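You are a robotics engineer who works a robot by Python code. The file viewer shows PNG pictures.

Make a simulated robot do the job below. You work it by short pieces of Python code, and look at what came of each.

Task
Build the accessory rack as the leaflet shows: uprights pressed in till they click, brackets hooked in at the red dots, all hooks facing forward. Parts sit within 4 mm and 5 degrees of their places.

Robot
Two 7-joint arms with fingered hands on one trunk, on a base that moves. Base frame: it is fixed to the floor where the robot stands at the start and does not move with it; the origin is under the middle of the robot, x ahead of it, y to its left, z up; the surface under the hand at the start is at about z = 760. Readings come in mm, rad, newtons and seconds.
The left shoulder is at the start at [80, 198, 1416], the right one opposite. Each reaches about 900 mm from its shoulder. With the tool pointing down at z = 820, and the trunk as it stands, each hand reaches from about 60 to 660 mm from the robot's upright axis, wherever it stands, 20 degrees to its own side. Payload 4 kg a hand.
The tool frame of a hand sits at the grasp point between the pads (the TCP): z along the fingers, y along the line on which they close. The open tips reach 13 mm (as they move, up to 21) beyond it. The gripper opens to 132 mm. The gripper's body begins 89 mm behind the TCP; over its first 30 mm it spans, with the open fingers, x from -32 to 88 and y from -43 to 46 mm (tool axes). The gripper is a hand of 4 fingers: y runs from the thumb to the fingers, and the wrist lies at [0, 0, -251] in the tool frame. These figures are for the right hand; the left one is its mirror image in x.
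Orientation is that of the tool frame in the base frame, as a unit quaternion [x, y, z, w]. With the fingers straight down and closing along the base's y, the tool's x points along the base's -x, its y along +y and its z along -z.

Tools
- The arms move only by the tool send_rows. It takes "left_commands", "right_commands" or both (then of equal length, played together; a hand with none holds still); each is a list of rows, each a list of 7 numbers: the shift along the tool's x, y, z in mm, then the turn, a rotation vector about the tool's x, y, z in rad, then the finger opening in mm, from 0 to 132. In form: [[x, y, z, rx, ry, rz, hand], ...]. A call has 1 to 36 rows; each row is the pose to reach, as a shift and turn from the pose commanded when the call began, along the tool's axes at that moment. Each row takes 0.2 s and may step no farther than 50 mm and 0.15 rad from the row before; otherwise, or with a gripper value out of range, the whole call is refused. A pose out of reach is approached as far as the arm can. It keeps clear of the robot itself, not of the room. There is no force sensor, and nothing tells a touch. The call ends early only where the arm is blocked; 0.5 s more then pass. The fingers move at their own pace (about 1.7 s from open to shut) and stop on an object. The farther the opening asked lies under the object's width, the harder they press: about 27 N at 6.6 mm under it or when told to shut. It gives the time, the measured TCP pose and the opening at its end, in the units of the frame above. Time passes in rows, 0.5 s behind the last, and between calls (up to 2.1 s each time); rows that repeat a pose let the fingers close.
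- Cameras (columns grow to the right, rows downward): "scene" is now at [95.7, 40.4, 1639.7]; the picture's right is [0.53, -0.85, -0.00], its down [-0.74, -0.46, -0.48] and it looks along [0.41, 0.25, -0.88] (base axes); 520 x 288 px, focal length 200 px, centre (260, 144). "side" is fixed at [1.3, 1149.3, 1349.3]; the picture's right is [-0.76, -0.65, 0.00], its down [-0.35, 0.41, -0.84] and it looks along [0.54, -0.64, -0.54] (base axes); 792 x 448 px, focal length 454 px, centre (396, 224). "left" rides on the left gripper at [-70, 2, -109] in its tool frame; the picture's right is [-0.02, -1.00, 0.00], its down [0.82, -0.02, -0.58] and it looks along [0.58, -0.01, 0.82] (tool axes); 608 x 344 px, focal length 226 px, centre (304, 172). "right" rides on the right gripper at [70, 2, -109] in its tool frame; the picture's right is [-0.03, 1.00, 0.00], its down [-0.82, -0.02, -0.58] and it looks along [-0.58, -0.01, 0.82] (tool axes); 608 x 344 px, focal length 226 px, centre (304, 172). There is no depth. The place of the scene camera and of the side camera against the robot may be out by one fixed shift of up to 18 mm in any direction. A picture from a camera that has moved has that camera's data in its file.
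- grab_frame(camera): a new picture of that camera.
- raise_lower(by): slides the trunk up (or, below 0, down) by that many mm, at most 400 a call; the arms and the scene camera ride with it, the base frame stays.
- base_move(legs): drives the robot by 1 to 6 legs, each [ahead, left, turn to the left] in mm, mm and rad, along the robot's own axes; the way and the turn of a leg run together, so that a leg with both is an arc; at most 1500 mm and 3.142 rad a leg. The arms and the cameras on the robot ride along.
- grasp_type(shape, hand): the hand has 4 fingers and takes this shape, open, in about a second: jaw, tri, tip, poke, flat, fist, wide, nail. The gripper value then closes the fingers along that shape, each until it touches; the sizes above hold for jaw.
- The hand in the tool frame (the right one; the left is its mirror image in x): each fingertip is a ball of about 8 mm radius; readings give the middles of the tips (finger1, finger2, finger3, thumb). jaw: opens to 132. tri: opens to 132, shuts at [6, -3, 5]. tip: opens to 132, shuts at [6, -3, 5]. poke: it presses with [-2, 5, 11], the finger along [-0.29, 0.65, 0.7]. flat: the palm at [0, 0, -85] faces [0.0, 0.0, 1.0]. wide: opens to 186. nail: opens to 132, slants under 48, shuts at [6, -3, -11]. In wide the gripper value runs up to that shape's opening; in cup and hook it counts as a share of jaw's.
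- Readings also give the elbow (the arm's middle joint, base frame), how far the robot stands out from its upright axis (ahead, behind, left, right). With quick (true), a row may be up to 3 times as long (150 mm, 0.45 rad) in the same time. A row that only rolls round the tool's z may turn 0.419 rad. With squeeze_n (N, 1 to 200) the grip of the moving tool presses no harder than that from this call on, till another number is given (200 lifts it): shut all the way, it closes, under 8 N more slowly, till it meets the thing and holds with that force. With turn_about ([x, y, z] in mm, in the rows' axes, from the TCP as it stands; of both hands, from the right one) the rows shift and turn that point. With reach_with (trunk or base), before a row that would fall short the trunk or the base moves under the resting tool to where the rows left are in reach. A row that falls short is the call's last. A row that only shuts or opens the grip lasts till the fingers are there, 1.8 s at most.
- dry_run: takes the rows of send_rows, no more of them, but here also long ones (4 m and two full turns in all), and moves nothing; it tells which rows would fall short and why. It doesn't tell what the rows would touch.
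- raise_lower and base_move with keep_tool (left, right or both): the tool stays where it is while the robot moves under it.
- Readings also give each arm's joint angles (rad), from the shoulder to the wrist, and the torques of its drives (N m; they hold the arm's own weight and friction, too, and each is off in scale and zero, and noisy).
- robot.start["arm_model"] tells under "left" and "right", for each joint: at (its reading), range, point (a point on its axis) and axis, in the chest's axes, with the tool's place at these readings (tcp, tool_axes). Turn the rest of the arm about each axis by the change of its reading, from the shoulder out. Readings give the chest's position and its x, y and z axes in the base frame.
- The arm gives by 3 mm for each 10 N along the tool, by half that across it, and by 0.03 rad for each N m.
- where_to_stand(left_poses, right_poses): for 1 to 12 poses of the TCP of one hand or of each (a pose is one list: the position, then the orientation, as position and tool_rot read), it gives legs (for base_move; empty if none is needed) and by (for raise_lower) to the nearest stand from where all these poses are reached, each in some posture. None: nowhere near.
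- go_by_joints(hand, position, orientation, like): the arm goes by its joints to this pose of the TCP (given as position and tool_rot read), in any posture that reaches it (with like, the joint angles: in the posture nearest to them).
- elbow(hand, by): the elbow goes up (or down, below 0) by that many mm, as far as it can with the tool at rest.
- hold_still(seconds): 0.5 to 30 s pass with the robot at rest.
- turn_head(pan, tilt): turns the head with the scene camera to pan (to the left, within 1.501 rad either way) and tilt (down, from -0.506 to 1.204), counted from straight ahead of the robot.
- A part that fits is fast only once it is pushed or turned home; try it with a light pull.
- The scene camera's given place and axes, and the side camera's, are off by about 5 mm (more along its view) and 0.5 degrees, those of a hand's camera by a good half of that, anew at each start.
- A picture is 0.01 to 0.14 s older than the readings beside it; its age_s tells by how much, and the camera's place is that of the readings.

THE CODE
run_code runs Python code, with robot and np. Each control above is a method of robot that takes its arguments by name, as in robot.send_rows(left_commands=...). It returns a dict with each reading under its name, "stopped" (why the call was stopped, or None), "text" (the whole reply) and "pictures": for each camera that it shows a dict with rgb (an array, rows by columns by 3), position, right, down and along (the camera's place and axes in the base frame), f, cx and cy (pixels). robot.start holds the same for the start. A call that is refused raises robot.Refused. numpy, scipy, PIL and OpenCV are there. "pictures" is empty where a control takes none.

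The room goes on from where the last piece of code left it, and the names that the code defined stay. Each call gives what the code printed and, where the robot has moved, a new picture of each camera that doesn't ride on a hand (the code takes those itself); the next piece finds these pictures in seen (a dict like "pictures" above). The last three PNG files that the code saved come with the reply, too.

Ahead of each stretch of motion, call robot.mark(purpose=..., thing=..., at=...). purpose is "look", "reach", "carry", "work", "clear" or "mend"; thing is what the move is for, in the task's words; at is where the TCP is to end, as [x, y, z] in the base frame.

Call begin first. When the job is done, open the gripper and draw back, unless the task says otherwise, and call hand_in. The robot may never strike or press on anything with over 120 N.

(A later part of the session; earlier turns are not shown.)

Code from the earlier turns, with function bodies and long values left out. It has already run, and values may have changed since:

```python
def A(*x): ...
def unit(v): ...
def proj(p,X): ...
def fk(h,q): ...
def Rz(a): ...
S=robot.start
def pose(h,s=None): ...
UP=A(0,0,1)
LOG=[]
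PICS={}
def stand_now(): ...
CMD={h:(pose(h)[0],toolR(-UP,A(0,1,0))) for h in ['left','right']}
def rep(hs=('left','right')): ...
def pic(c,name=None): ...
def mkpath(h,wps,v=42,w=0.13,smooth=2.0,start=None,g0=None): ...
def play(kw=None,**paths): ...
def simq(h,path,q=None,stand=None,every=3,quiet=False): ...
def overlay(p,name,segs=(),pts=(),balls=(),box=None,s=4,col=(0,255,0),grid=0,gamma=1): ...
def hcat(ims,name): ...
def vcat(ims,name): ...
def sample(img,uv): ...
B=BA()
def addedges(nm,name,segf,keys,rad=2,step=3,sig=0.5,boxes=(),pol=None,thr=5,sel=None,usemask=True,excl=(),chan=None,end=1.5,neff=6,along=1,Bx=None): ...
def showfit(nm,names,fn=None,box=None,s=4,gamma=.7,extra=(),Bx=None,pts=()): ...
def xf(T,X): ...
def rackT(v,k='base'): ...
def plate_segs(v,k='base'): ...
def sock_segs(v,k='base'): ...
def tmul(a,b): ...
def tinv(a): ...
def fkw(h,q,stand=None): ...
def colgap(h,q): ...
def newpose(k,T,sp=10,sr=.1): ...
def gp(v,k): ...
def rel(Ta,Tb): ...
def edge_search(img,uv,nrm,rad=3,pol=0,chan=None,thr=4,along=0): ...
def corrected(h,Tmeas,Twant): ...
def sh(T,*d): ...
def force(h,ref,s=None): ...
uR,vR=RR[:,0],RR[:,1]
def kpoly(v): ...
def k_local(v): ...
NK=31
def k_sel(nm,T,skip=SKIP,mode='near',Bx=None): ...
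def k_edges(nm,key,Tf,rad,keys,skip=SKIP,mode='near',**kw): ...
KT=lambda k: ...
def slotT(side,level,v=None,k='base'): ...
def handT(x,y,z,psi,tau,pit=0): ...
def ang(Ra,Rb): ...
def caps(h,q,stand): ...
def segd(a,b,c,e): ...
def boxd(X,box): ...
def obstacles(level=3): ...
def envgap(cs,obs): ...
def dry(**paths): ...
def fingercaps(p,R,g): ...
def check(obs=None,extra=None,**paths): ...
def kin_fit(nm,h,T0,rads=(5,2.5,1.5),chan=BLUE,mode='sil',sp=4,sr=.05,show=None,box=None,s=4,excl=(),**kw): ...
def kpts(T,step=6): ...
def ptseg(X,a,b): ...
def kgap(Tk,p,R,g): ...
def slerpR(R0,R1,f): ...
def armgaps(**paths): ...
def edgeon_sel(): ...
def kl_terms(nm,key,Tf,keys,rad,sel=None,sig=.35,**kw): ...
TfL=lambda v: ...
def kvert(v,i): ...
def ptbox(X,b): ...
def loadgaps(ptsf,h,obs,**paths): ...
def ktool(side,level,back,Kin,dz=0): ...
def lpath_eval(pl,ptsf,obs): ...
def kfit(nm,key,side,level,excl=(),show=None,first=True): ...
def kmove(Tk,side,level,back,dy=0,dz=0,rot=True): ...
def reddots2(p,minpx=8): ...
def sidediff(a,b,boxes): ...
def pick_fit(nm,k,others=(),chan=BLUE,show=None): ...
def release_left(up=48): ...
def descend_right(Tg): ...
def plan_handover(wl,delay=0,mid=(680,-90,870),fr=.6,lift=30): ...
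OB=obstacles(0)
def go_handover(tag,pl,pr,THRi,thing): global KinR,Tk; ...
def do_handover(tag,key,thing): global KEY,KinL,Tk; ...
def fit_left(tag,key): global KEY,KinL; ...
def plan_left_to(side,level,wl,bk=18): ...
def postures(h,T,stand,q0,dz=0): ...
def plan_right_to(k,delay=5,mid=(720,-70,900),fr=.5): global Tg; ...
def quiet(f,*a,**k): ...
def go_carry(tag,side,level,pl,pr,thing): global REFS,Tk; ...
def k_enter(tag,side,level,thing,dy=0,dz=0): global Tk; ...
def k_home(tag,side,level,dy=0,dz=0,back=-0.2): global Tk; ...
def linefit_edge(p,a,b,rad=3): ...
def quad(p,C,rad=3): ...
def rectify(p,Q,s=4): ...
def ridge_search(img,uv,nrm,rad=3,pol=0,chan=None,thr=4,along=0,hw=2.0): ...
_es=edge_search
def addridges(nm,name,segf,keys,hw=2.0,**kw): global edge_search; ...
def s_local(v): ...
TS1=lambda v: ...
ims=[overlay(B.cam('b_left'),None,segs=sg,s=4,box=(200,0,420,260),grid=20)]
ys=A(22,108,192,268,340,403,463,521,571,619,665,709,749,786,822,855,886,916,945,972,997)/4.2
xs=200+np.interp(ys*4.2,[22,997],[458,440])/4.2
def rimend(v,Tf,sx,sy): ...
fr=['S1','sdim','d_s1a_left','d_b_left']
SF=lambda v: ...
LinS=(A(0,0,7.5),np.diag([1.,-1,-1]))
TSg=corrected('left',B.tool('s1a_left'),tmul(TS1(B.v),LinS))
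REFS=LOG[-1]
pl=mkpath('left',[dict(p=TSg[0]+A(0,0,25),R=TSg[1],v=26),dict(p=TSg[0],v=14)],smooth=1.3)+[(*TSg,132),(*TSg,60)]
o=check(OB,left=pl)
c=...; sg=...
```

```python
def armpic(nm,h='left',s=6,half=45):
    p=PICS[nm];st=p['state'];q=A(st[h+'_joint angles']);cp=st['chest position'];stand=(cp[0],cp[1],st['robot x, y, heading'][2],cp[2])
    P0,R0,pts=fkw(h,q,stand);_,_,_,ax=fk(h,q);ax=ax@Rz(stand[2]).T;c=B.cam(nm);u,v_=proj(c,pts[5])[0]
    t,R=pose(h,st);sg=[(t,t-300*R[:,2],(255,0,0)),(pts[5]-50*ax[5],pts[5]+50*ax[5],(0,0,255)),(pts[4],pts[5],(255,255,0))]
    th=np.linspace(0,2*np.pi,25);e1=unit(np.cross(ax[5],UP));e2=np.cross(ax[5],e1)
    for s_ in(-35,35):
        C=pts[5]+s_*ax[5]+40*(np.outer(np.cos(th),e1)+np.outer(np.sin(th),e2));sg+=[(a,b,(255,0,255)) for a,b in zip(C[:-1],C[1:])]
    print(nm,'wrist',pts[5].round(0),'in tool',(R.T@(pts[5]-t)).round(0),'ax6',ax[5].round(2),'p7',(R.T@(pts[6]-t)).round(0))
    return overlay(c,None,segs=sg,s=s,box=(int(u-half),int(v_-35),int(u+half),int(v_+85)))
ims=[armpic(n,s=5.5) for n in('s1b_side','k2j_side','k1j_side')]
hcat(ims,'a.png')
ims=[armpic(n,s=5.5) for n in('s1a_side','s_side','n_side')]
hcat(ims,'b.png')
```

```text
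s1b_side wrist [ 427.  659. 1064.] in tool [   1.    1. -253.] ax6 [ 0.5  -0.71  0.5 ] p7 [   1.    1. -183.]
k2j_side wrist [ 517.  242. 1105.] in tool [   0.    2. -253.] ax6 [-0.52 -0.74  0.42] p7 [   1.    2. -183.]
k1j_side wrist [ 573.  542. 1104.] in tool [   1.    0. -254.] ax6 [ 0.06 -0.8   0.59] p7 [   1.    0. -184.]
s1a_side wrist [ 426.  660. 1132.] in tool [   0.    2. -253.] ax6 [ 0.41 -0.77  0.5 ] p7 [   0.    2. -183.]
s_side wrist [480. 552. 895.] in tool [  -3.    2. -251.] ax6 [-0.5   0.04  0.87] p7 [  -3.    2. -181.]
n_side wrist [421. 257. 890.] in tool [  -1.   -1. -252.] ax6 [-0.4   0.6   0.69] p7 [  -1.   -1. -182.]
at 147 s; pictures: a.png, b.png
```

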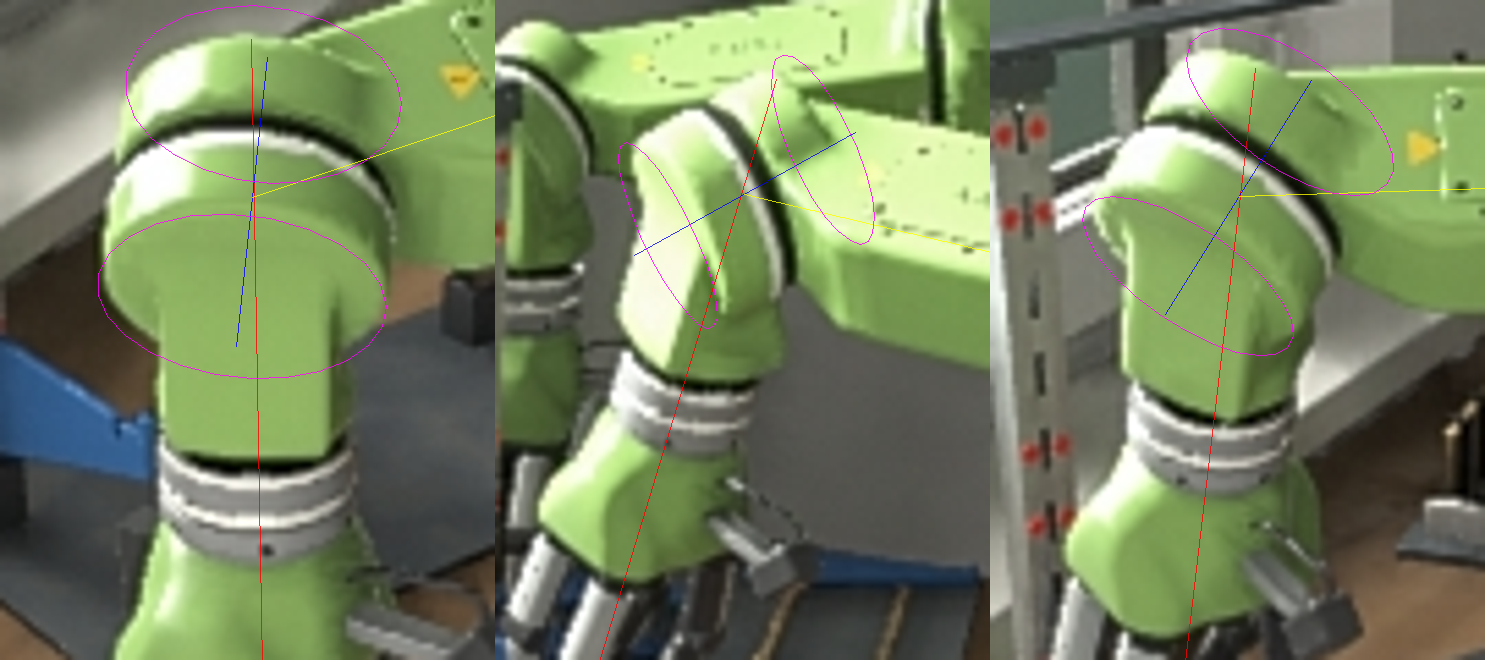

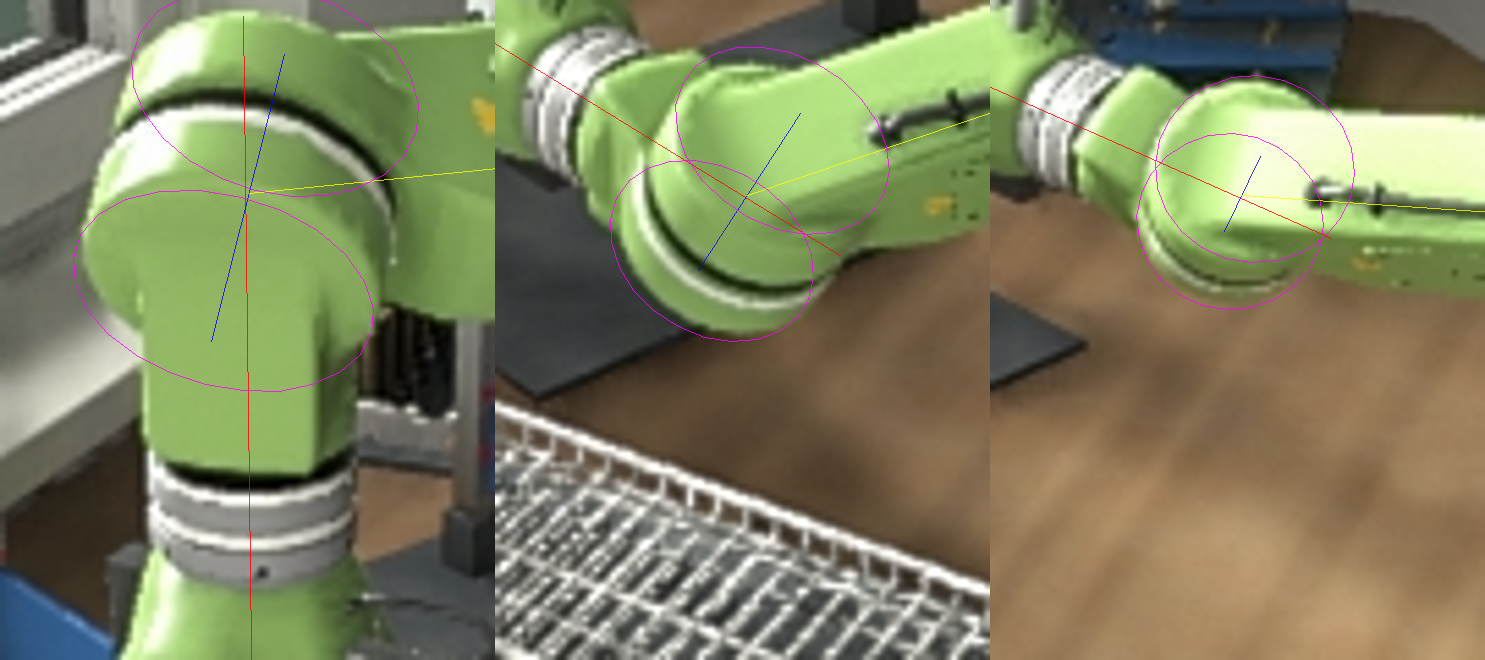

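```python
def s_fit(nm,key,T0=None,rads=(2.5,1.2),extra=(),show=None):
    B.usepic(nm)
    if T0 is not None: newpose(key,T0,2.5,.03)
    Tf=lambda v:tmul(B.tool(nm,v),gp(v,key));F_=lambda v:xf(Tf(v),s_local(v))
    for rad in rads:
        addridges(nm,key+'r',F_,[key,'sdim'],hw=5,rad=rad+1,sel=[0,1,2],sig=.4,thr=12,step=4,neff=10)
        addridges(nm,key+'c',F_,[key,'sdim'],hw=2.5,rad=rad,sel=list(range(3,32)),sig=.6,thr=12,step=10,neff=2)
        B.solve(free=[key]+list(extra),verbose=False,iters=6,only=None if extra else (lambda n:n.endswith('@'+nm)))
    print({t[0]:(len(t[2](B.v)),round(float(np.sqrt(np.mean(t[2](B.v)**2))),2)) for t in B.terms if t[0].endswith('@'+nm)});B.pr(key,*extra)
    if show: showfit(nm,[key+'r',key+'c'],show,s=2.4)
    return gp(B.v,key)
SinL=s_fit('s1b_left','sl1',tinv(LinS),extra=['sdim','S1']);print(rel(tinv(LinS),SinL))
def spts(T):
    o=[(x,y,z) for x in np.linspace(-169,169,24) for y in(-56.5,56.5) for z in(-5.5,11.5)]+[(x,y,z) for x in(-169,169) for y in np.linspace(-56,56,8) for z in(-5.5,2)]+[(x,y,-13) for x in(-161,-153.5,153.5,161) for y in np.linspace(-54,54,8)]
    return np.array(o)@T[1].T+T[0]
def shelfT(level,u=-67.5,dz=0,dv=0):
    zb=np.mean([slotT(s_,level)[0][2] for s_ in(-1,1)])-7.7;T=rackT(B.v);p=T[0]+u*uR+dv*vR;p[2]=zb+5.2+dz
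    return p,T[1]@Rz(np.pi/2)
def wristpts(h,q,stand):
    P0,R0,pts=fkw(h,q,stand);ax=fk(h,q)[3]@Rz(stand[2]).T;a=ax[5];e1=unit(np.cross(a,UP));e2=np.cross(a,e1);th=np.linspace(0,2*np.pi,24,endpoint=False)
    X=[pts[5]+s_*a+40*(np.outer(np.cos(th),e1)+np.outer(np.sin(th),e2)) for s_ in(-28,0,28)]
    for z,rx,ry in[(-215,38,38),(-180,30,30),(-150,31,34),(-125,34,47),(-95,34,47)]: X.append(P0+(np.c_[rx*np.sign(np.cos(th))*abs(np.cos(th))**.6,ry*np.sign(np.sin(th))*abs(np.sin(th))**.6,np.full(24,z)])@R0.T)
    return np.concatenate(X)
def bargap(h,path,obs=None):
    st=stand_now();return [round(min(ptbox(wristpts(h,x[0],st),b).min() for b in (obs or OB[:3]))) for x in simq(h,path,quiet=True)]
l0=A(650,590,760);lx=unit(A(545,1000,760)-l0);lz=unit(A(786,613,1020)-l0);lz=unit(lz-lx*(lz@lx));LEAF=(l0,np.c_[lx,np.cross(lz,lx),lz],(0,-3,0),(430,3,300))
OB.insert(3,LEAF)
def plan_shelf(level,hz,SinL,mids):
    p0,R0=CMD['left'];Te=tmul(shelfT(level,-69,24),tinv(SinL))
    return mkpath('left',[dict(p=p0+A(0,0,40),v=20),dict(p=p0+A(-5,-25,hz-p0[2]),R=slerpR(R0,Te[1],.03))]+[dict(p=A(m[0],m[1],hz),R=slerpR(R0,Te[1],m[2])) for m in mids]+[dict(p=Te[0]-45*uR+A(0,0,4),R=Te[1]),dict(p=Te[0],v=20)],w=.12,v=38)
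pl=plan_shelf(0,915,SinL,[(480,500,.45),(545,400,.9)])
o=check(OB,left=pl);e,a=loadgaps(lambda T:spts(tmul(T,SinL)),'left',OB,left=pl);print(bargap('left',pl))
```

```text
{'sl1r@s1b_left': (169, 0.62), 'sl1c@s1b_left': (211, 0.25)}
sl1 [ 0.2503 -1.6856  0.2148  0.0057 -0.0024  0.0069] +- [0.1156 0.067  0.1934 0.0033 0.0012 0.0008]
sdim [168.6943  54.0817   9.2577  11.787   53.      -3.3922] +- [0.7322 0.0838 0.2584 0.0143 3.     0.3652]
S1 [ 0.6668  0.4934  4.4244 -0.0011 -0.0004  0.0074] +- [0.062  0.0427 0.1638 0.0025 0.001  0.0006]
(array([ 0.25,  1.69, -0.21]), array([ 0.006,  0.002, -0.007]))
{'arms': (230, 18), 'left': {'col': 1, 'env': 12, 'fing': (84, 9), 'm': 0.7, 'q6': 1.72, 'q': [0.05, -0.21, 1.04, 0.82, 0.66, -2.0, 0.18]}}
dry 19 rows: every row is in reach
load-env [4, 19, 41, 71, 76, 64, 48, 31, 22, 21, 21, 21, 20, 13, 12, 9, 8, 5, 0]
load-arm [549, 548, 545, 539, 530, 519, 500, 469, 435, 396, 357, 314, 273, 230, 188, 156, 139, 129, 126]
[280, 280, 279, 276, 270, 255, 236, 215, 198, 182, 166, 149, 133, 113, 86, 57, 37, 23, 19]
at 147 s; pictures: scene, side
```

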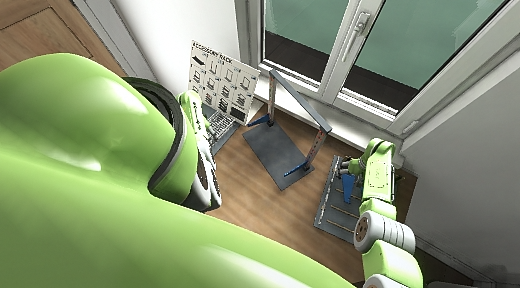

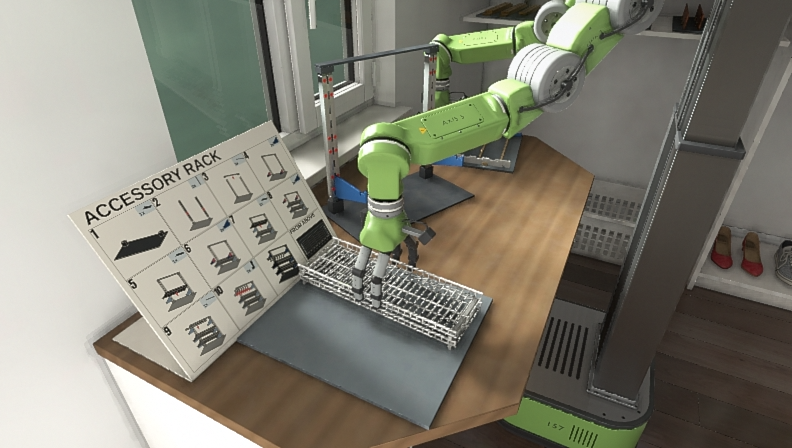

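```python
def plan_shelf(level,hz,SinL,mids,u=-74):
    p0,R0=CMD['left'];Te=tmul(shelfT(level,u,24),tinv(SinL))
    return mkpath('left',[dict(p=p0+A(0,0,40),v=20),dict(p=p0+A(5,-25,hz-p0[2]),R=slerpR(R0,Te[1],.03))]+[dict(p=A(m[0],m[1],hz),R=slerpR(R0,Te[1],m[2])) for m in mids]+[dict(p=Te[0]-30*uR+A(0,0,5),R=Te[1]),dict(p=Te[0],v=20)],w=.12,v=38)
for mids in [[(520,500,.45),(575,405,.9)],[(525,520,.5),(570,420,.9)],[(540,500,.6),(585,410,.95)]]:
    pl=plan_shelf(0,915,SinL,mids)
    print([round(colgap('left',x[0])) for x in simq('left',pl,quiet=True)]);e,a=loadgaps(lambda T:spts(tmul(T,SinL)),'left',OB[:4],left=pl)
```

```text
[113, 108, 99, 87, 74, 63, 54, 46, 40, 34, 29, 25, 21, 18, 19, 28, 37, 40]
load-env [39, 46, 57, 72, 82, 79, 64, 53, 49, 47, 49, 52, 50, 47, 39, 24, 10, 5]
load-arm [549, 548, 545, 538, 527, 514, 490, 456, 415, 372, 332, 291, 253, 214, 173, 144, 132, 129]
[113, 107, 98, 86, 74, 66, 60, 55, 51, 46, 39, 32, 26, 21, 20, 28, 37, 40]
load-env [39, 46, 58, 73, 83, 76, 61, 48, 38, 32, 34, 39, 47, 54, 41, 25, 11, 5]
load-arm [549, 548, 545, 537, 529, 520, 500, 469, 430, 385, 341, 298, 256, 214, 173, 145, 133, 129]
[113, 107, 98, 85, 74, 66, 60, 55, 51, 47, 43, 37, 31, 26, 22, 28, 37, 40]
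load-env [39, 46, 58, 73, 83, 76, 62, 50, 40, 32, 29, 33, 41, 50, 41, 25, 11, 5]
load-arm [549, 548, 545, 537, 529, 521, 503, 472, 433, 387, 340, 295, 251, 212, 173, 145, 133, 129]
at 147 s; pictures: none, as the robot has not moved
```

```python
pl=plan_shelf(0,915,SinL,[(520,500,.45),(575,405,.9)]);o=check(OB,left=pl)
if o['ok']:
    robot.mark(purpose='carry',thing='first wire shelf onto the lowest brackets',at=tmul(shelfT(0),tinv(SinL))[0].tolist())
    REF0=LOG[-1];r=play(left=pl);rep();print(S['left_fingertips'])
    for c in('left','side','scene','right'): pic(c,'s1c_'+c)
    SinL=s_fit('s1c_left','sl1c',SinL);print(rel(tinv(LinS),SinL))
    sg=[tuple(x) for x in xf(tmul(B.tool('s1c_left'),SinL),s_local(B.v))][:3]+[(*x,(255,255,0)) for s_ in(-1,1) for x in xf(sh(slotT(s_,0),0,0,-7.7),k_local(B.v))]
    overlay(B.cam('s1c_left'),'a.png',segs=sg,s=2.4)
    overlay(B.cam('s1c_side'),'b.png',segs=sg[:2],s=7,box=(305,110,495,230))
```

```text
{'arms': (233, 17), 'left': {'col': 18, 'env': 16, 'fing': (57, 8), 'm': 0.71, 'q6': 1.72, 'q': [0.06, -0.23, 1.04, 0.83, 0.67, -2.01, 0.18]}}
dry 18 rows: every row is in reach
left at [632.5 369.5 906.9] off [ 0.7 -0.1 -0.2] rot off [0.001 0.003 0.001] w 106.5 q [ 0.06 -0.22  1.03  0.84  0.67 -2.02  0.18]
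right at [766.4  35.6 813.6] off [2.3 0.8 0.7] rot off [-0.005  0.003  0.005] w 71.6 q [-0.13  0.22  0.51  0.64  2.64  1.65  1.07]
t 151.2 stand [ 205.7     34.2      0.245 1425.1  ]
[[-18.1, 59.3, 6.7], [18.5, 60.2, 5.6], [17.5, -61.3, 4.6], [-19.1, -62.3, 5.8]]
{'sl1cr@s1c_left': (171, 0.23), 'sl1cc@s1c_left': (225, 0.13)}
sl1c [ 0.2102  0.9042  0.3721 -0.0076  0.01   -0.0026] +- [0.0727 0.0592 0.0834 0.0032 0.0011 0.0007]
(array([ 0.46,  0.78, -0.59]), array([-0.002, -0.008, -0.004]))
at 151 s; pictures: scene, side, a.png, b.png
```

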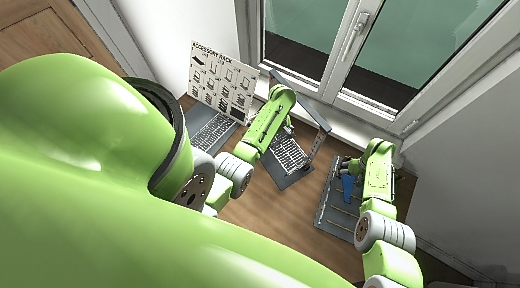

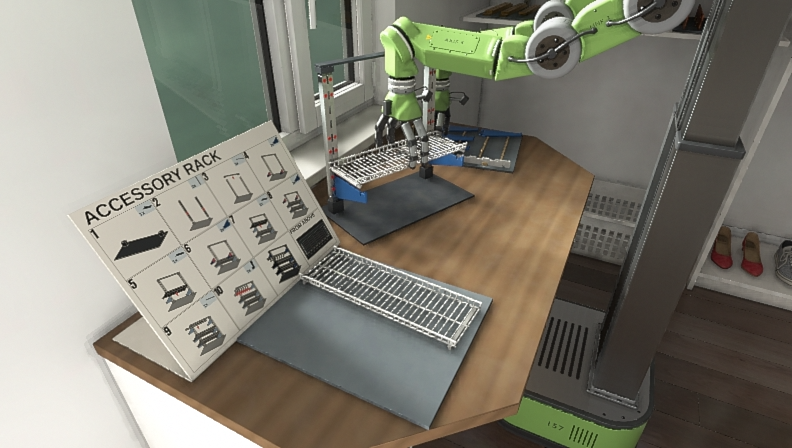

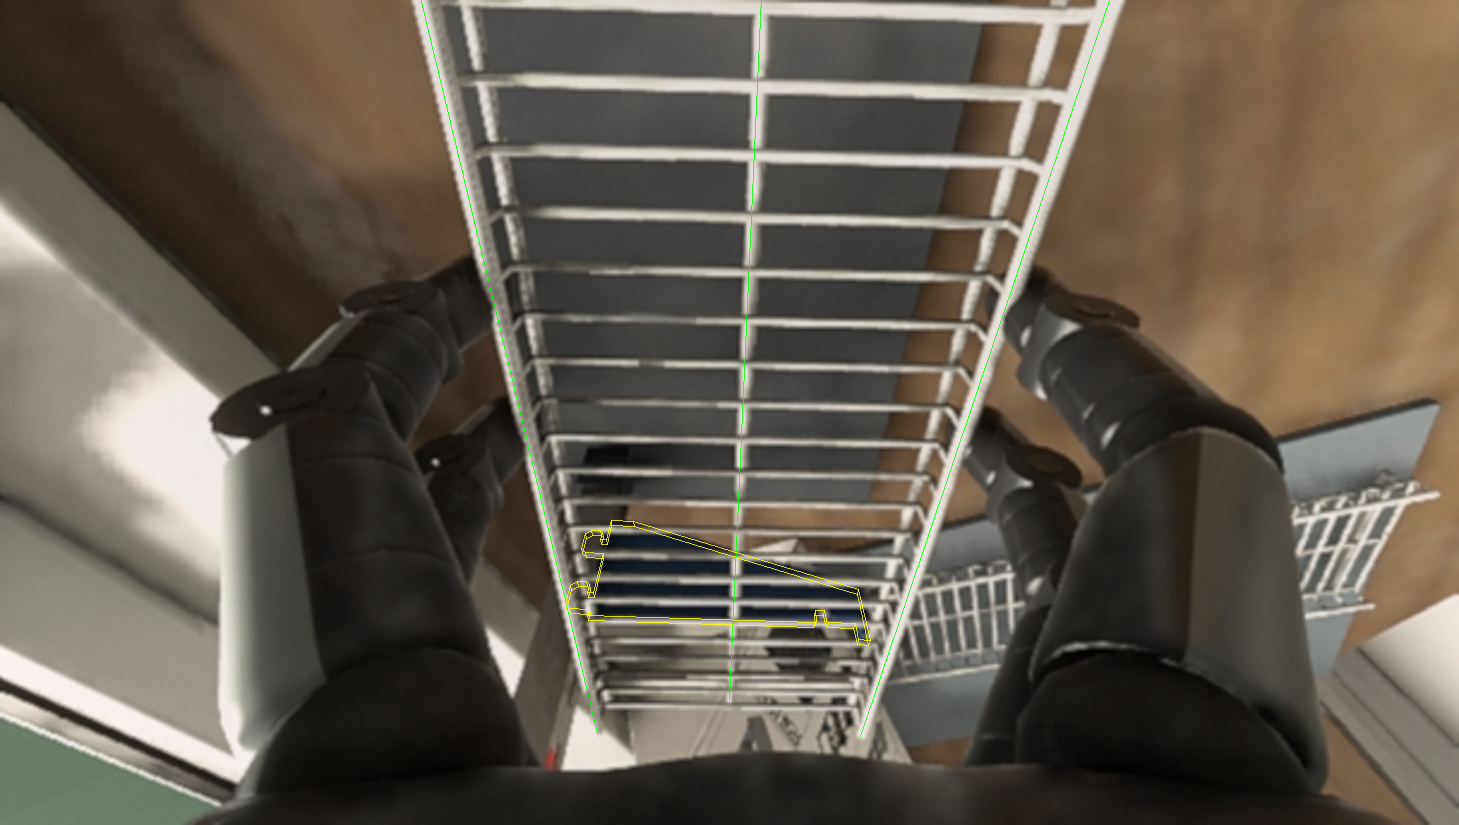

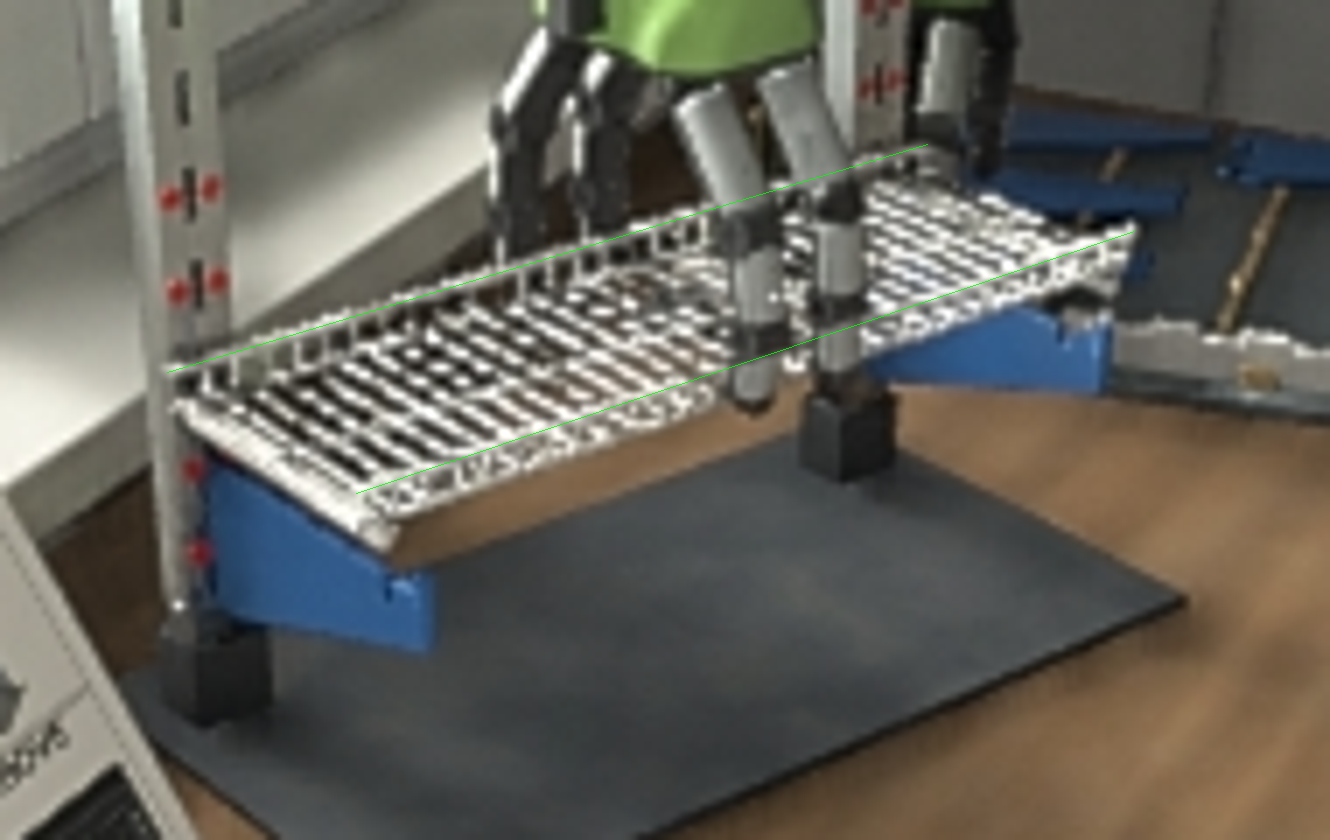

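```python
def s_place_fit(tag,key,level,show=True):
    nl=tag+'_left';ns=tag+'_side';Tf=lambda v:tmul(B.tool(nl,v),gp(v,key));B.add('d_'+nl,np.zeros(6),[.9]*3+[.003]*3)
    for rad in (2.5,1.3):
        addedges(nl,'plate',lambda v:plate_segs(v),['base','bdim'],rad=rad,step=2,sig=.5,thr=4,sel=[0,1,2,3],along=.5,neff=8)
        addridges(ns,key+'r',lambda v:xf(Tf(v),s_local(v)),[key,'sdim','d_'+nl],hw=1.6,rad=rad,sel=[0,1],sig=.5,thr=15,step=3,neff=8)
        B.solve(free=['d_'+nl,key],verbose=False,iters=6)
    print({t[0]:(len(t[2](B.v)),round(float(np.sqrt(np.mean(t[2](B.v)**2))),2)) for t in B.terms if tag+'_' in t[0]});B.pr('d_'+nl)
    Ts=Tf(B.v);print('shelf in its place frame (x=left, y=to the front)',rel(shelfT(level),Ts))
    if show: showfit(nl,['plate'],'a.png',s=2.4);showfit(ns,[key+'r'],'b.png',s=7,box=(305,110-40*level,495,230-40*level))
    return Ts
Ts=s_place_fit('s1c','sl1c',0)
avg=np.mean([pic('side')['rgb'].astype(float) for i in range(3)],0)
hcat([overlay(dict(PICS['s1c_side'],rgb=avg),None,s=14,box=(435,305,485,355)),overlay(dict(PICS['s1c_side'],rgb=avg),None,s=14,box=(325,155,375,205))],'c.png')
```

```text
{'sl1cr@s1c_left': (171, 0.24), 'sl1cc@s1c_left': (225, 0.12), 'plate@s1c_left': (160, 0.32), 'sl1cr@s1c_side': (53, 0.31)}
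d_s1c_left [ 0.2225  1.0367  0.9927  0.0017  0.0014 -0.0008] +- [0.4096 0.5823 0.2645 0.0018 0.002  0.0017]
shelf in its place frame (x=left, y=to the front) (array([ 1.89,  4.92, 24.49]), array([-0.002, -0.012,  0.002]))
at 151 s; pictures: a.png, b.png, c.png
```

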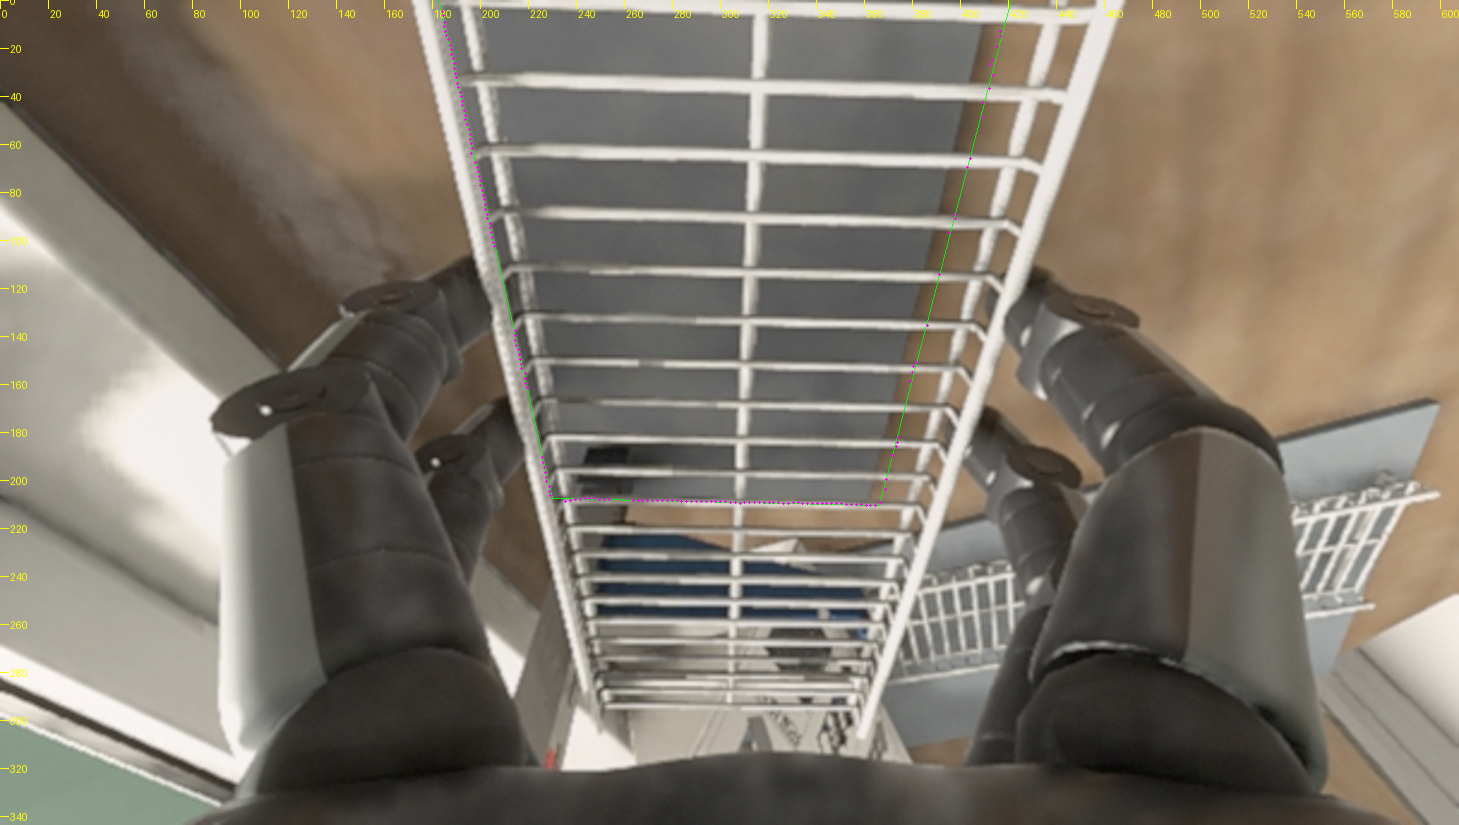

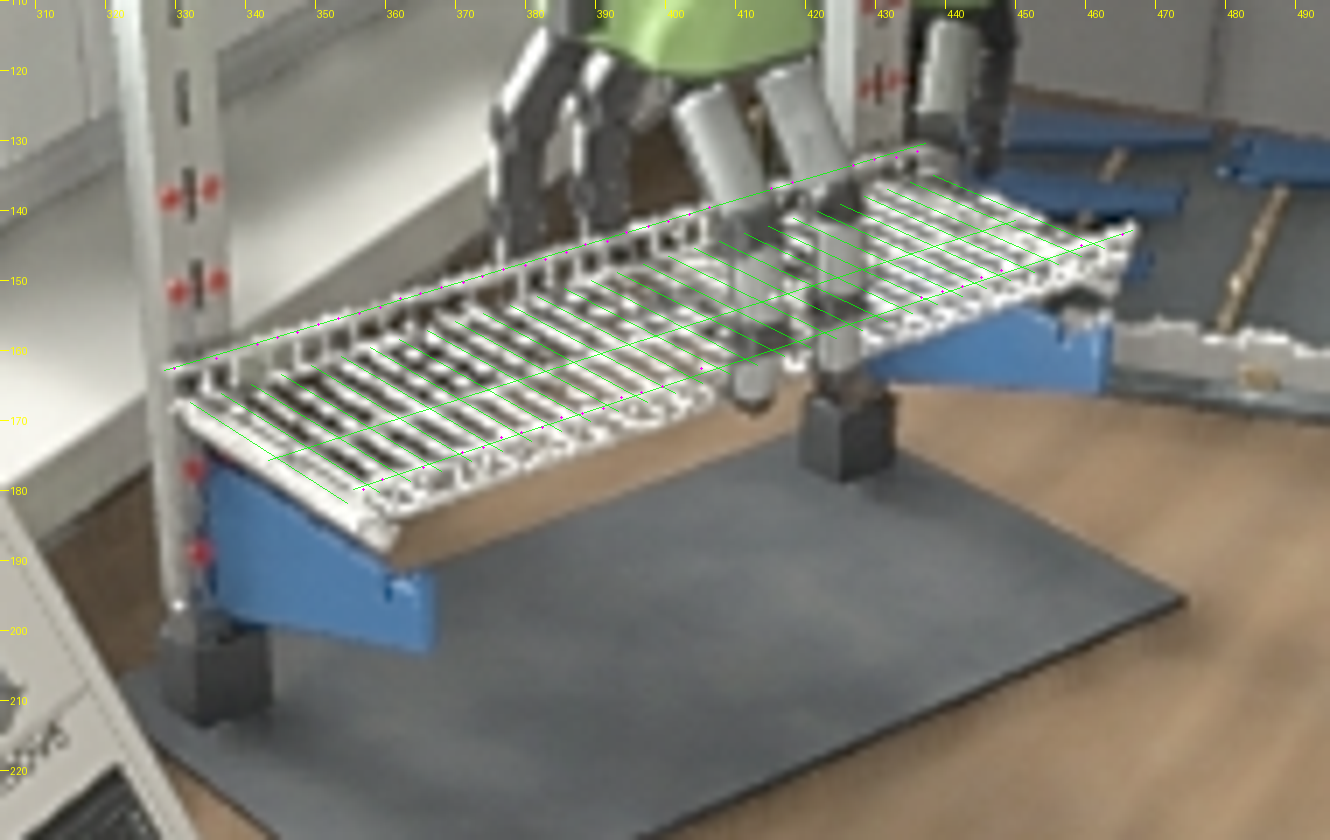

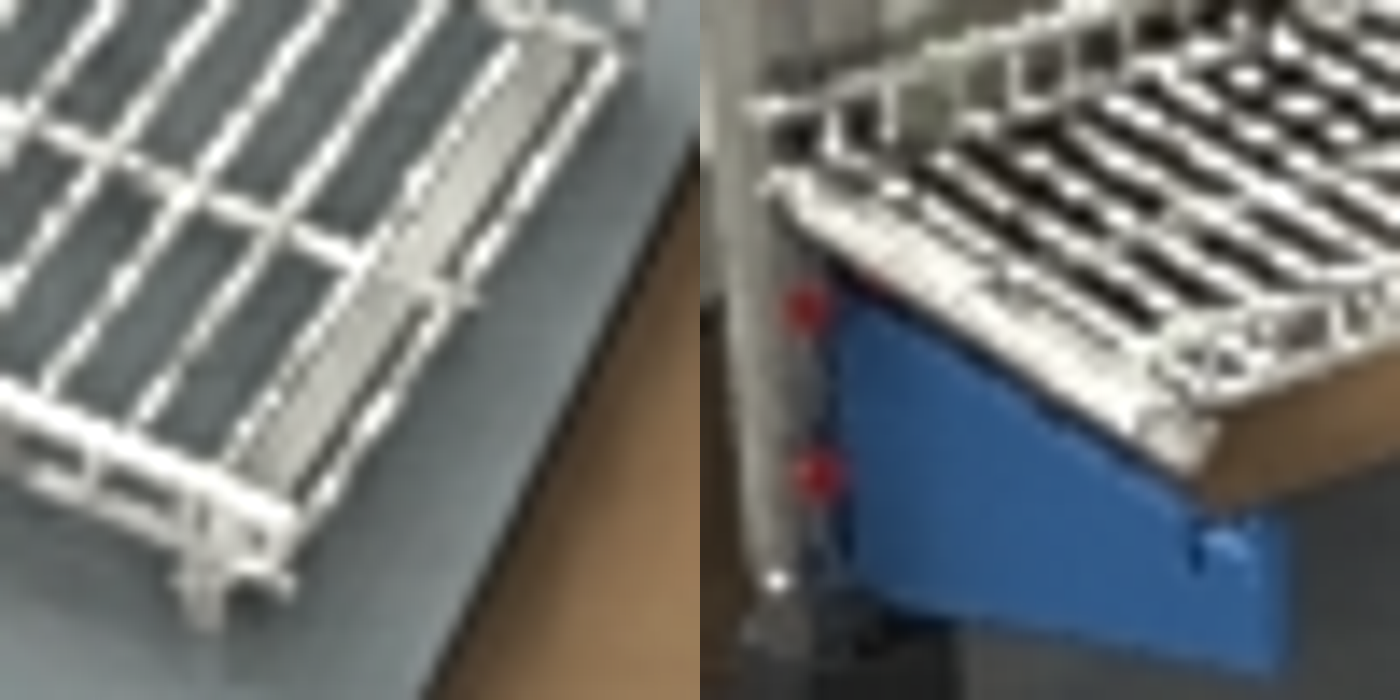

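```python
B.terms=[t for t in B.terms if t[0]!='plate@s1c_left'];print(B.v['bdim'],B.v['base'],B.v['sock'])
ims=[overlay(B.cam(nm),None,segs=[tuple(x) for x in plate_segs(B.v)]+[tuple(x) for x in sock_segs(B.v)],s=1.3,gamma=.8) for nm in('k2f_left','k1f_left','k1a_left','s1c_left')]
vcat([hcat(ims[:2],None),hcat(ims[2:],None)],'a.png')
overlay(B.cam('s1c_side'),'b.png',segs=[tuple(x) for x in plate_segs(B.v)],s=7,box=(305,140,495,260))
```

```text
[168.     39.317 179.61    4.   ] [702.851 355.823 768.358  -0.195] [149.754  11.699  15.757   2.915  31.392]
at 151 s; pictures: a.png, b.png
```

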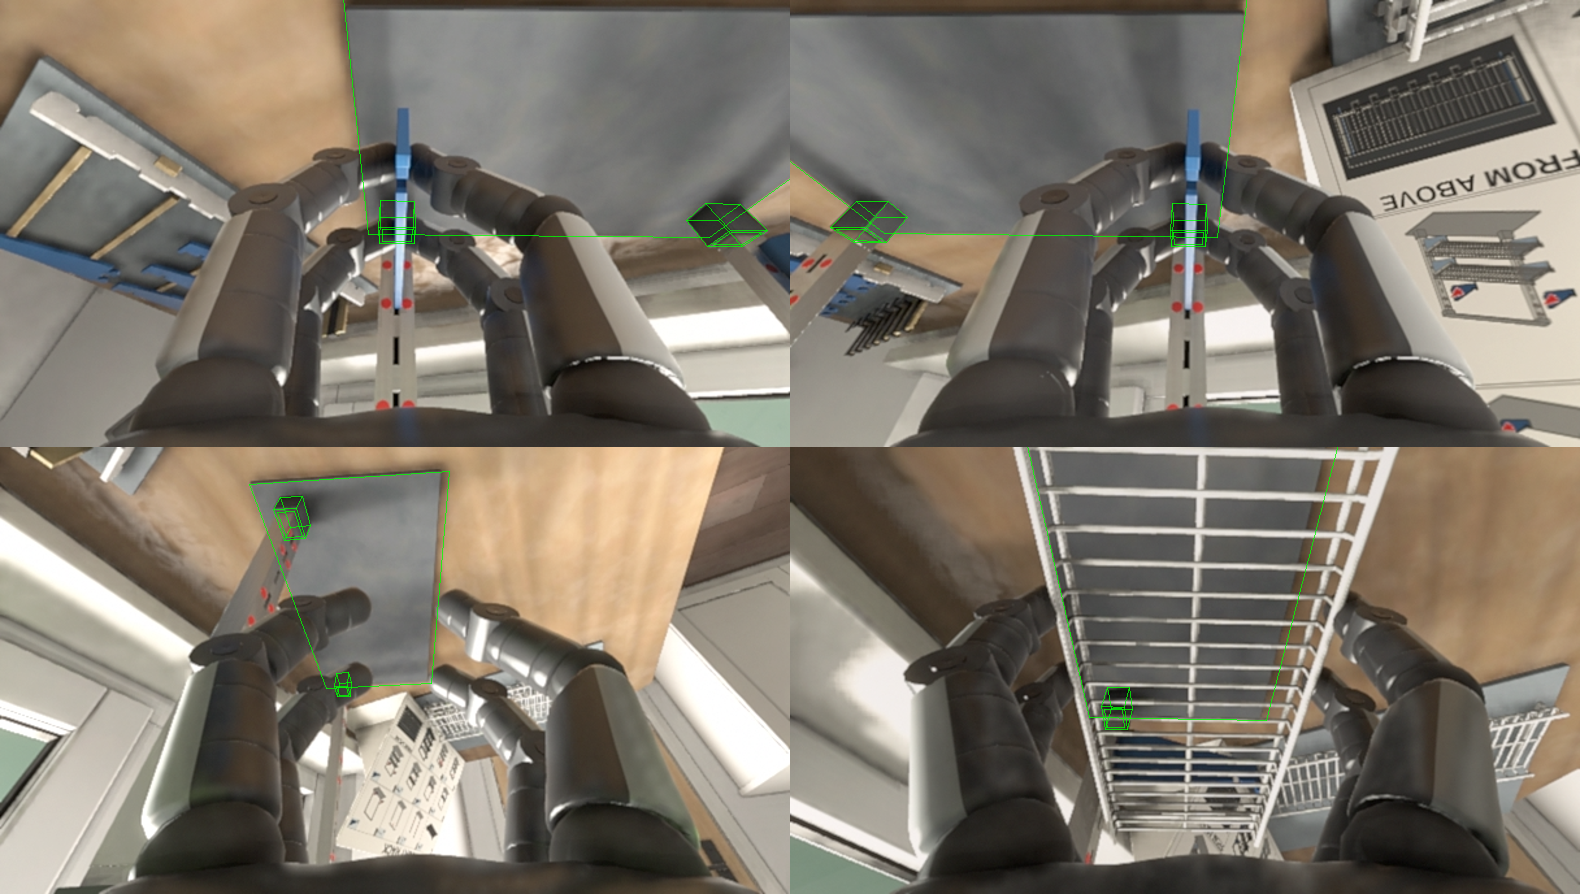

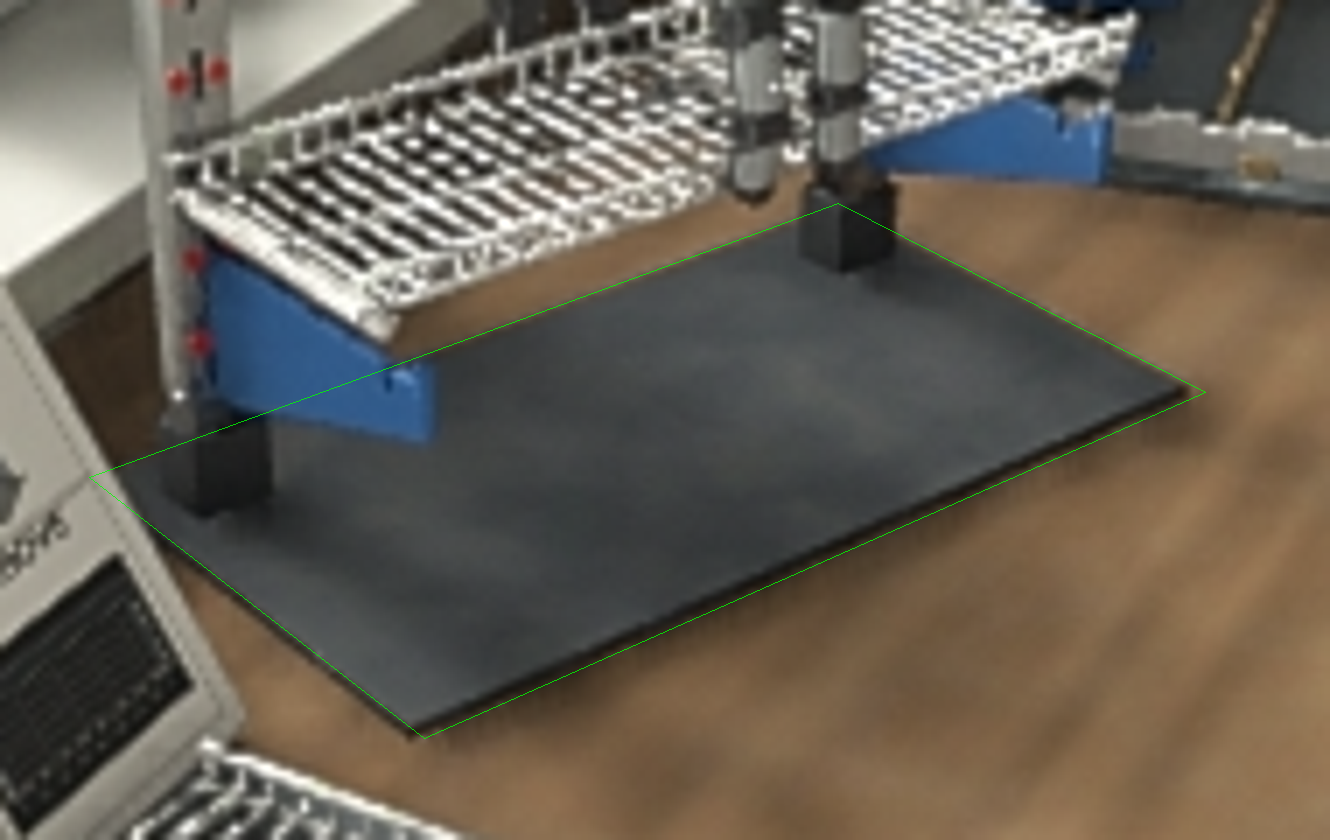

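```python
B.v['bdim'][0]=158.5;B.mu['bdim'][0]=158.5
print(plate_segs(B.v).round(0).tolist())
FRONT=int(np.argmin([(s_[0]+s_[1])@uR for s_ in plate_segs(B.v)]))
B.usepic('k1a_left')
for rad in(2,1.2):
    for nm in('k1f_left','k2f_left','k1g_left','k2g_left'): addedges(nm,'platef',lambda v:plate_segs(v),['base','bdim'],rad=rad,step=4,sig=.5,thr=4,sel=[FRONT],pol=None,chan=(0,0,1),neff=8)
    addedges('k1a_left','platef',lambda v:plate_segs(v),['base','bdim'],rad=rad,step=3,sig=.5,thr=4,sel=[0,1,2,3],neff=8,excl=[(0,100,290,344)])
    B.solve(free=['bdim','d_k1a_left'],verbose=False)
B.pr('bdim','d_k1a_left');print({t[0]:(len(t[2](B.v)),round(float(np.sqrt(np.mean(t[2](B.v)**2))),2)) for t in B.terms if t[0].startswith('platef')})
def mountT(side,level,v=None): return sh(slotT(side,level,v),0,0,-7.7)
def s_place_fit(tag,key,level,show=True):
    nl=tag+'_left';ns=tag+'_side';Tf=lambda v:tmul(B.tool(nl,v),gp(v,key));B.add('d_'+nl,np.zeros(6),[.9]*3+[.003]*3)
    for rad in (2.5,1.3):
        addedges(nl,'plate',lambda v:plate_segs(v),['base','bdim'],rad=rad,step=2,sig=.5,thr=4,sel=[FRONT],chan=(1,0,-1),along=.5,neff=8)
        k_edges(nl,'brk',lambda v:mountT(1,level,v),rad,[],skip=tuple(i for i in range(NK) if i not in(9,10,11,12,21)),mode='sil',step=1.5,along=0,sig=.6)
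        addridges(ns,key+'r',lambda v:xf(Tf(v),s_local(v)),[key,'sdim','d_'+nl],hw=1.6,rad=rad,sel=[0,1],sig=.5,thr=15,step=3,neff=8)
        B.solve(free=['d_'+nl,key],verbose=False,iters=6)
    print({t[0]:(len(t[2](B.v)),round(float(np.sqrt(np.mean(t[2](B.v)**2))),2)) for t in B.terms if tag+'_' in t[0]});B.pr('d_'+nl)
    Ts=Tf(B.v);print('shelf in its place frame (x=left, y=to the front)',rel(shelfT(level),Ts))
    if show: showfit(nl,['plate','brk'],'a.png',s=7,box=(220,170,420,310))
    return Ts
Ts=s_place_fit('s1c','sl1c',0)
```

```text
[[[513.0, 210.0, 768.0], [582.0, 563.0, 768.0]], [[582.0, 563.0, 768.0], [776.0, 524.0, 768.0]], [[776.0, 524.0, 768.0], [707.0, 172.0, 768.0]], [[707.0, 172.0, 768.0], [513.0, 210.0, 768.0]]]
bdim [158.8973  39.2766 179.5961   4.    ] +- [0.0773 0.0764 0.0784 1.    ]
d_k1a_left [ 0.0194 -0.2763  0.861   0.0018 -0.0006 -0.0002] +- [0.4055 0.3532 0.447  0.0012 0.0013 0.0014]
{'platef@k1f_left': (85, 0.34), 'platef@k2f_left': (56, 0.42), 'platef@k1a_left': (118, 0.22)}
{'sl1cr@s1c_left': (171, 0.24), 'sl1cc@s1c_left': (225, 0.12), 'plate@s1c_left': (71, 0.18), 'brk@s1c_left': (45, 0.66), 'sl1cr@s1c_side': (52, 0.39)}
d_s1c_left [ 1.6017 -0.2462 -0.0327 -0.0002 -0.0021  0.0003] +- [0.3708 0.5485 0.3299 0.0021 0.0022 0.0018]
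shelf in its place frame (x=left, y=to the front) (array([ 0.89,  3.28, 23.47]), array([-0.005, -0.011,  0.004]))
at 151 s; pictures: a.png
```

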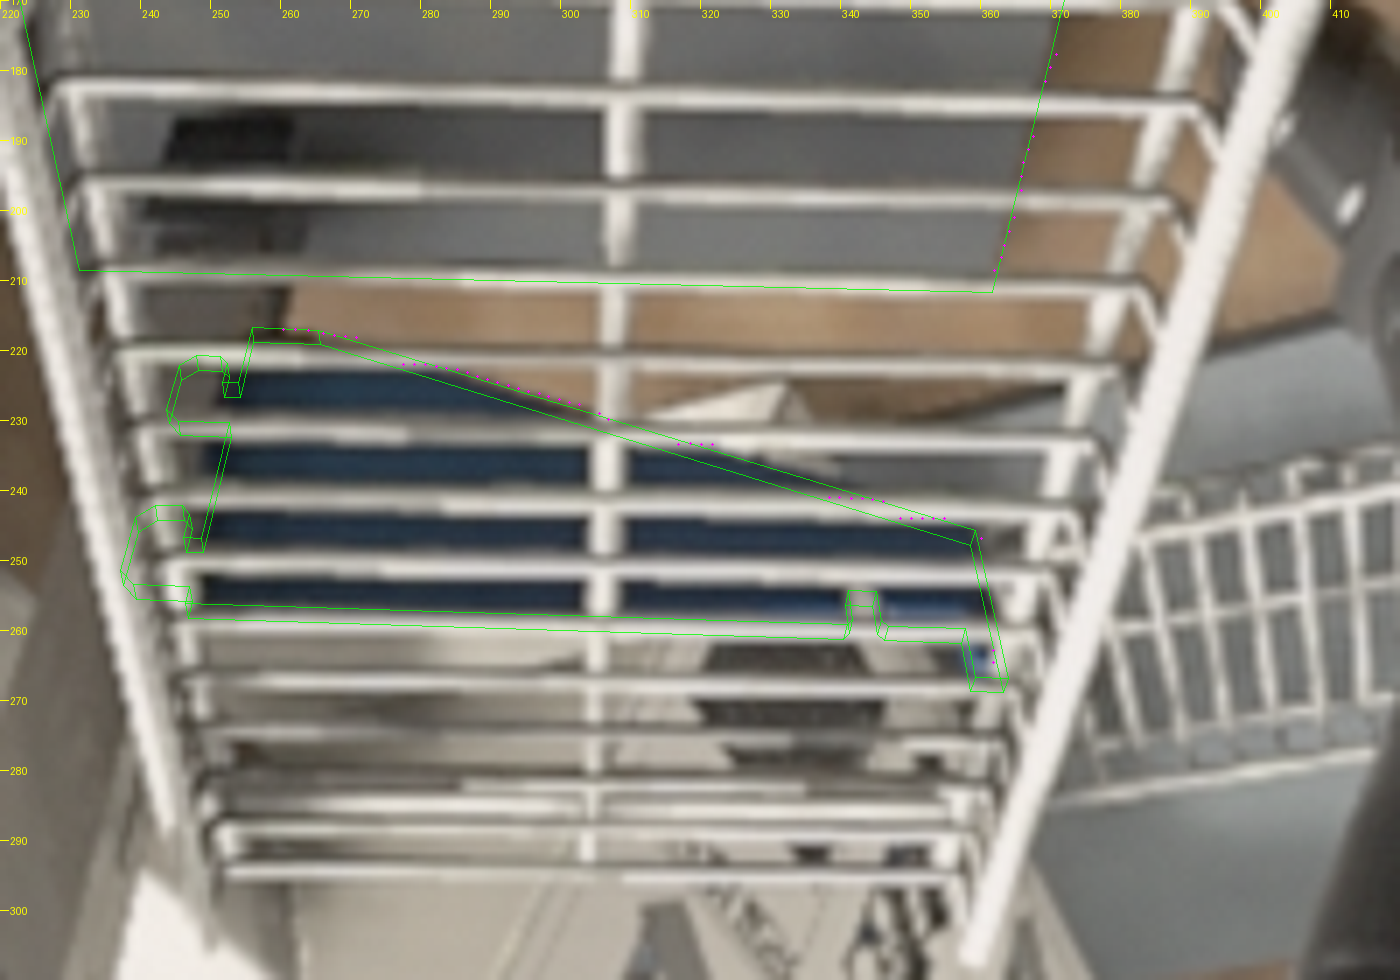

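```python
def s_move(Ts,level,dz,key,dy=0.4,dx=0):
    Tw=sh(shelfT(level),dx,dy,dz);Sin=gp(B.v,key);return corrected('left',tmul(Ts,tinv(Sin)),tmul(Tw,tinv(Sin)))
REFS=LOG[-1]
T1=s_move(Ts,0,13,'sl1c');T2=s_move(Ts,0,3.5,'sl1c')
pl=mkpath('left',[dict(p=T1[0],R=T1[1],v=7),dict(p=T2[0],v=5)],smooth=1.2)
r=play(left=pl);rep(('left',));print(force('left',REFS))
for c in('left','side'): pic(c,'s1d_'+c)
SinL=s_fit('s1d_left','sl1d',gp(B.v,'sl1c'));Ts=s_place_fit('s1d','sl1d',0)
overlay(B.cam('s1d_side'),'b.png',s=7,box=(305,120,495,230))
```

```text
left at [634.8 369.1 886.8] off [ 0.3  0.9 -0.4] rot off [-0.     0.003  0.002] w 106.5 q [ 0.06 -0.18  0.97  0.81  0.65 -1.96  0.15]
t 152.6 stand [ 205.7     34.2      0.245 1425.1  ]
[-0.4 -0.3  0.3]
{'sl1dr@s1d_left': (177, 0.24), 'sl1dc@s1d_left': (233, 0.14)}
sl1d [ 0.0006 -0.0418  0.0214 -0.0016 -0.      0.    ] +- [0.0727 0.0603 0.0845 0.0033 0.0011 0.0007]
{'sl1dr@s1d_left': (177, 0.25), 'sl1dc@s1d_left': (233, 0.14), 'plate@s1d_left': (82, 0.21), 'brk@s1d_left': (52, 0.98), 'sl1dr@s1d_side': (49, 0.36)}
d_s1d_left [ 0.5849 -0.6993  0.5146 -0.0007 -0.0025  0.0029] +- [0.3202 0.5351 0.3202 0.0021 0.0021 0.0017]
shelf in its place frame (x=left, y=to the front) (array([-0.15,  1.51,  3.89]), array([0.   , 0.   , 0.004]))
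at 153 s; pictures: scene, side, a.png, b.png
```

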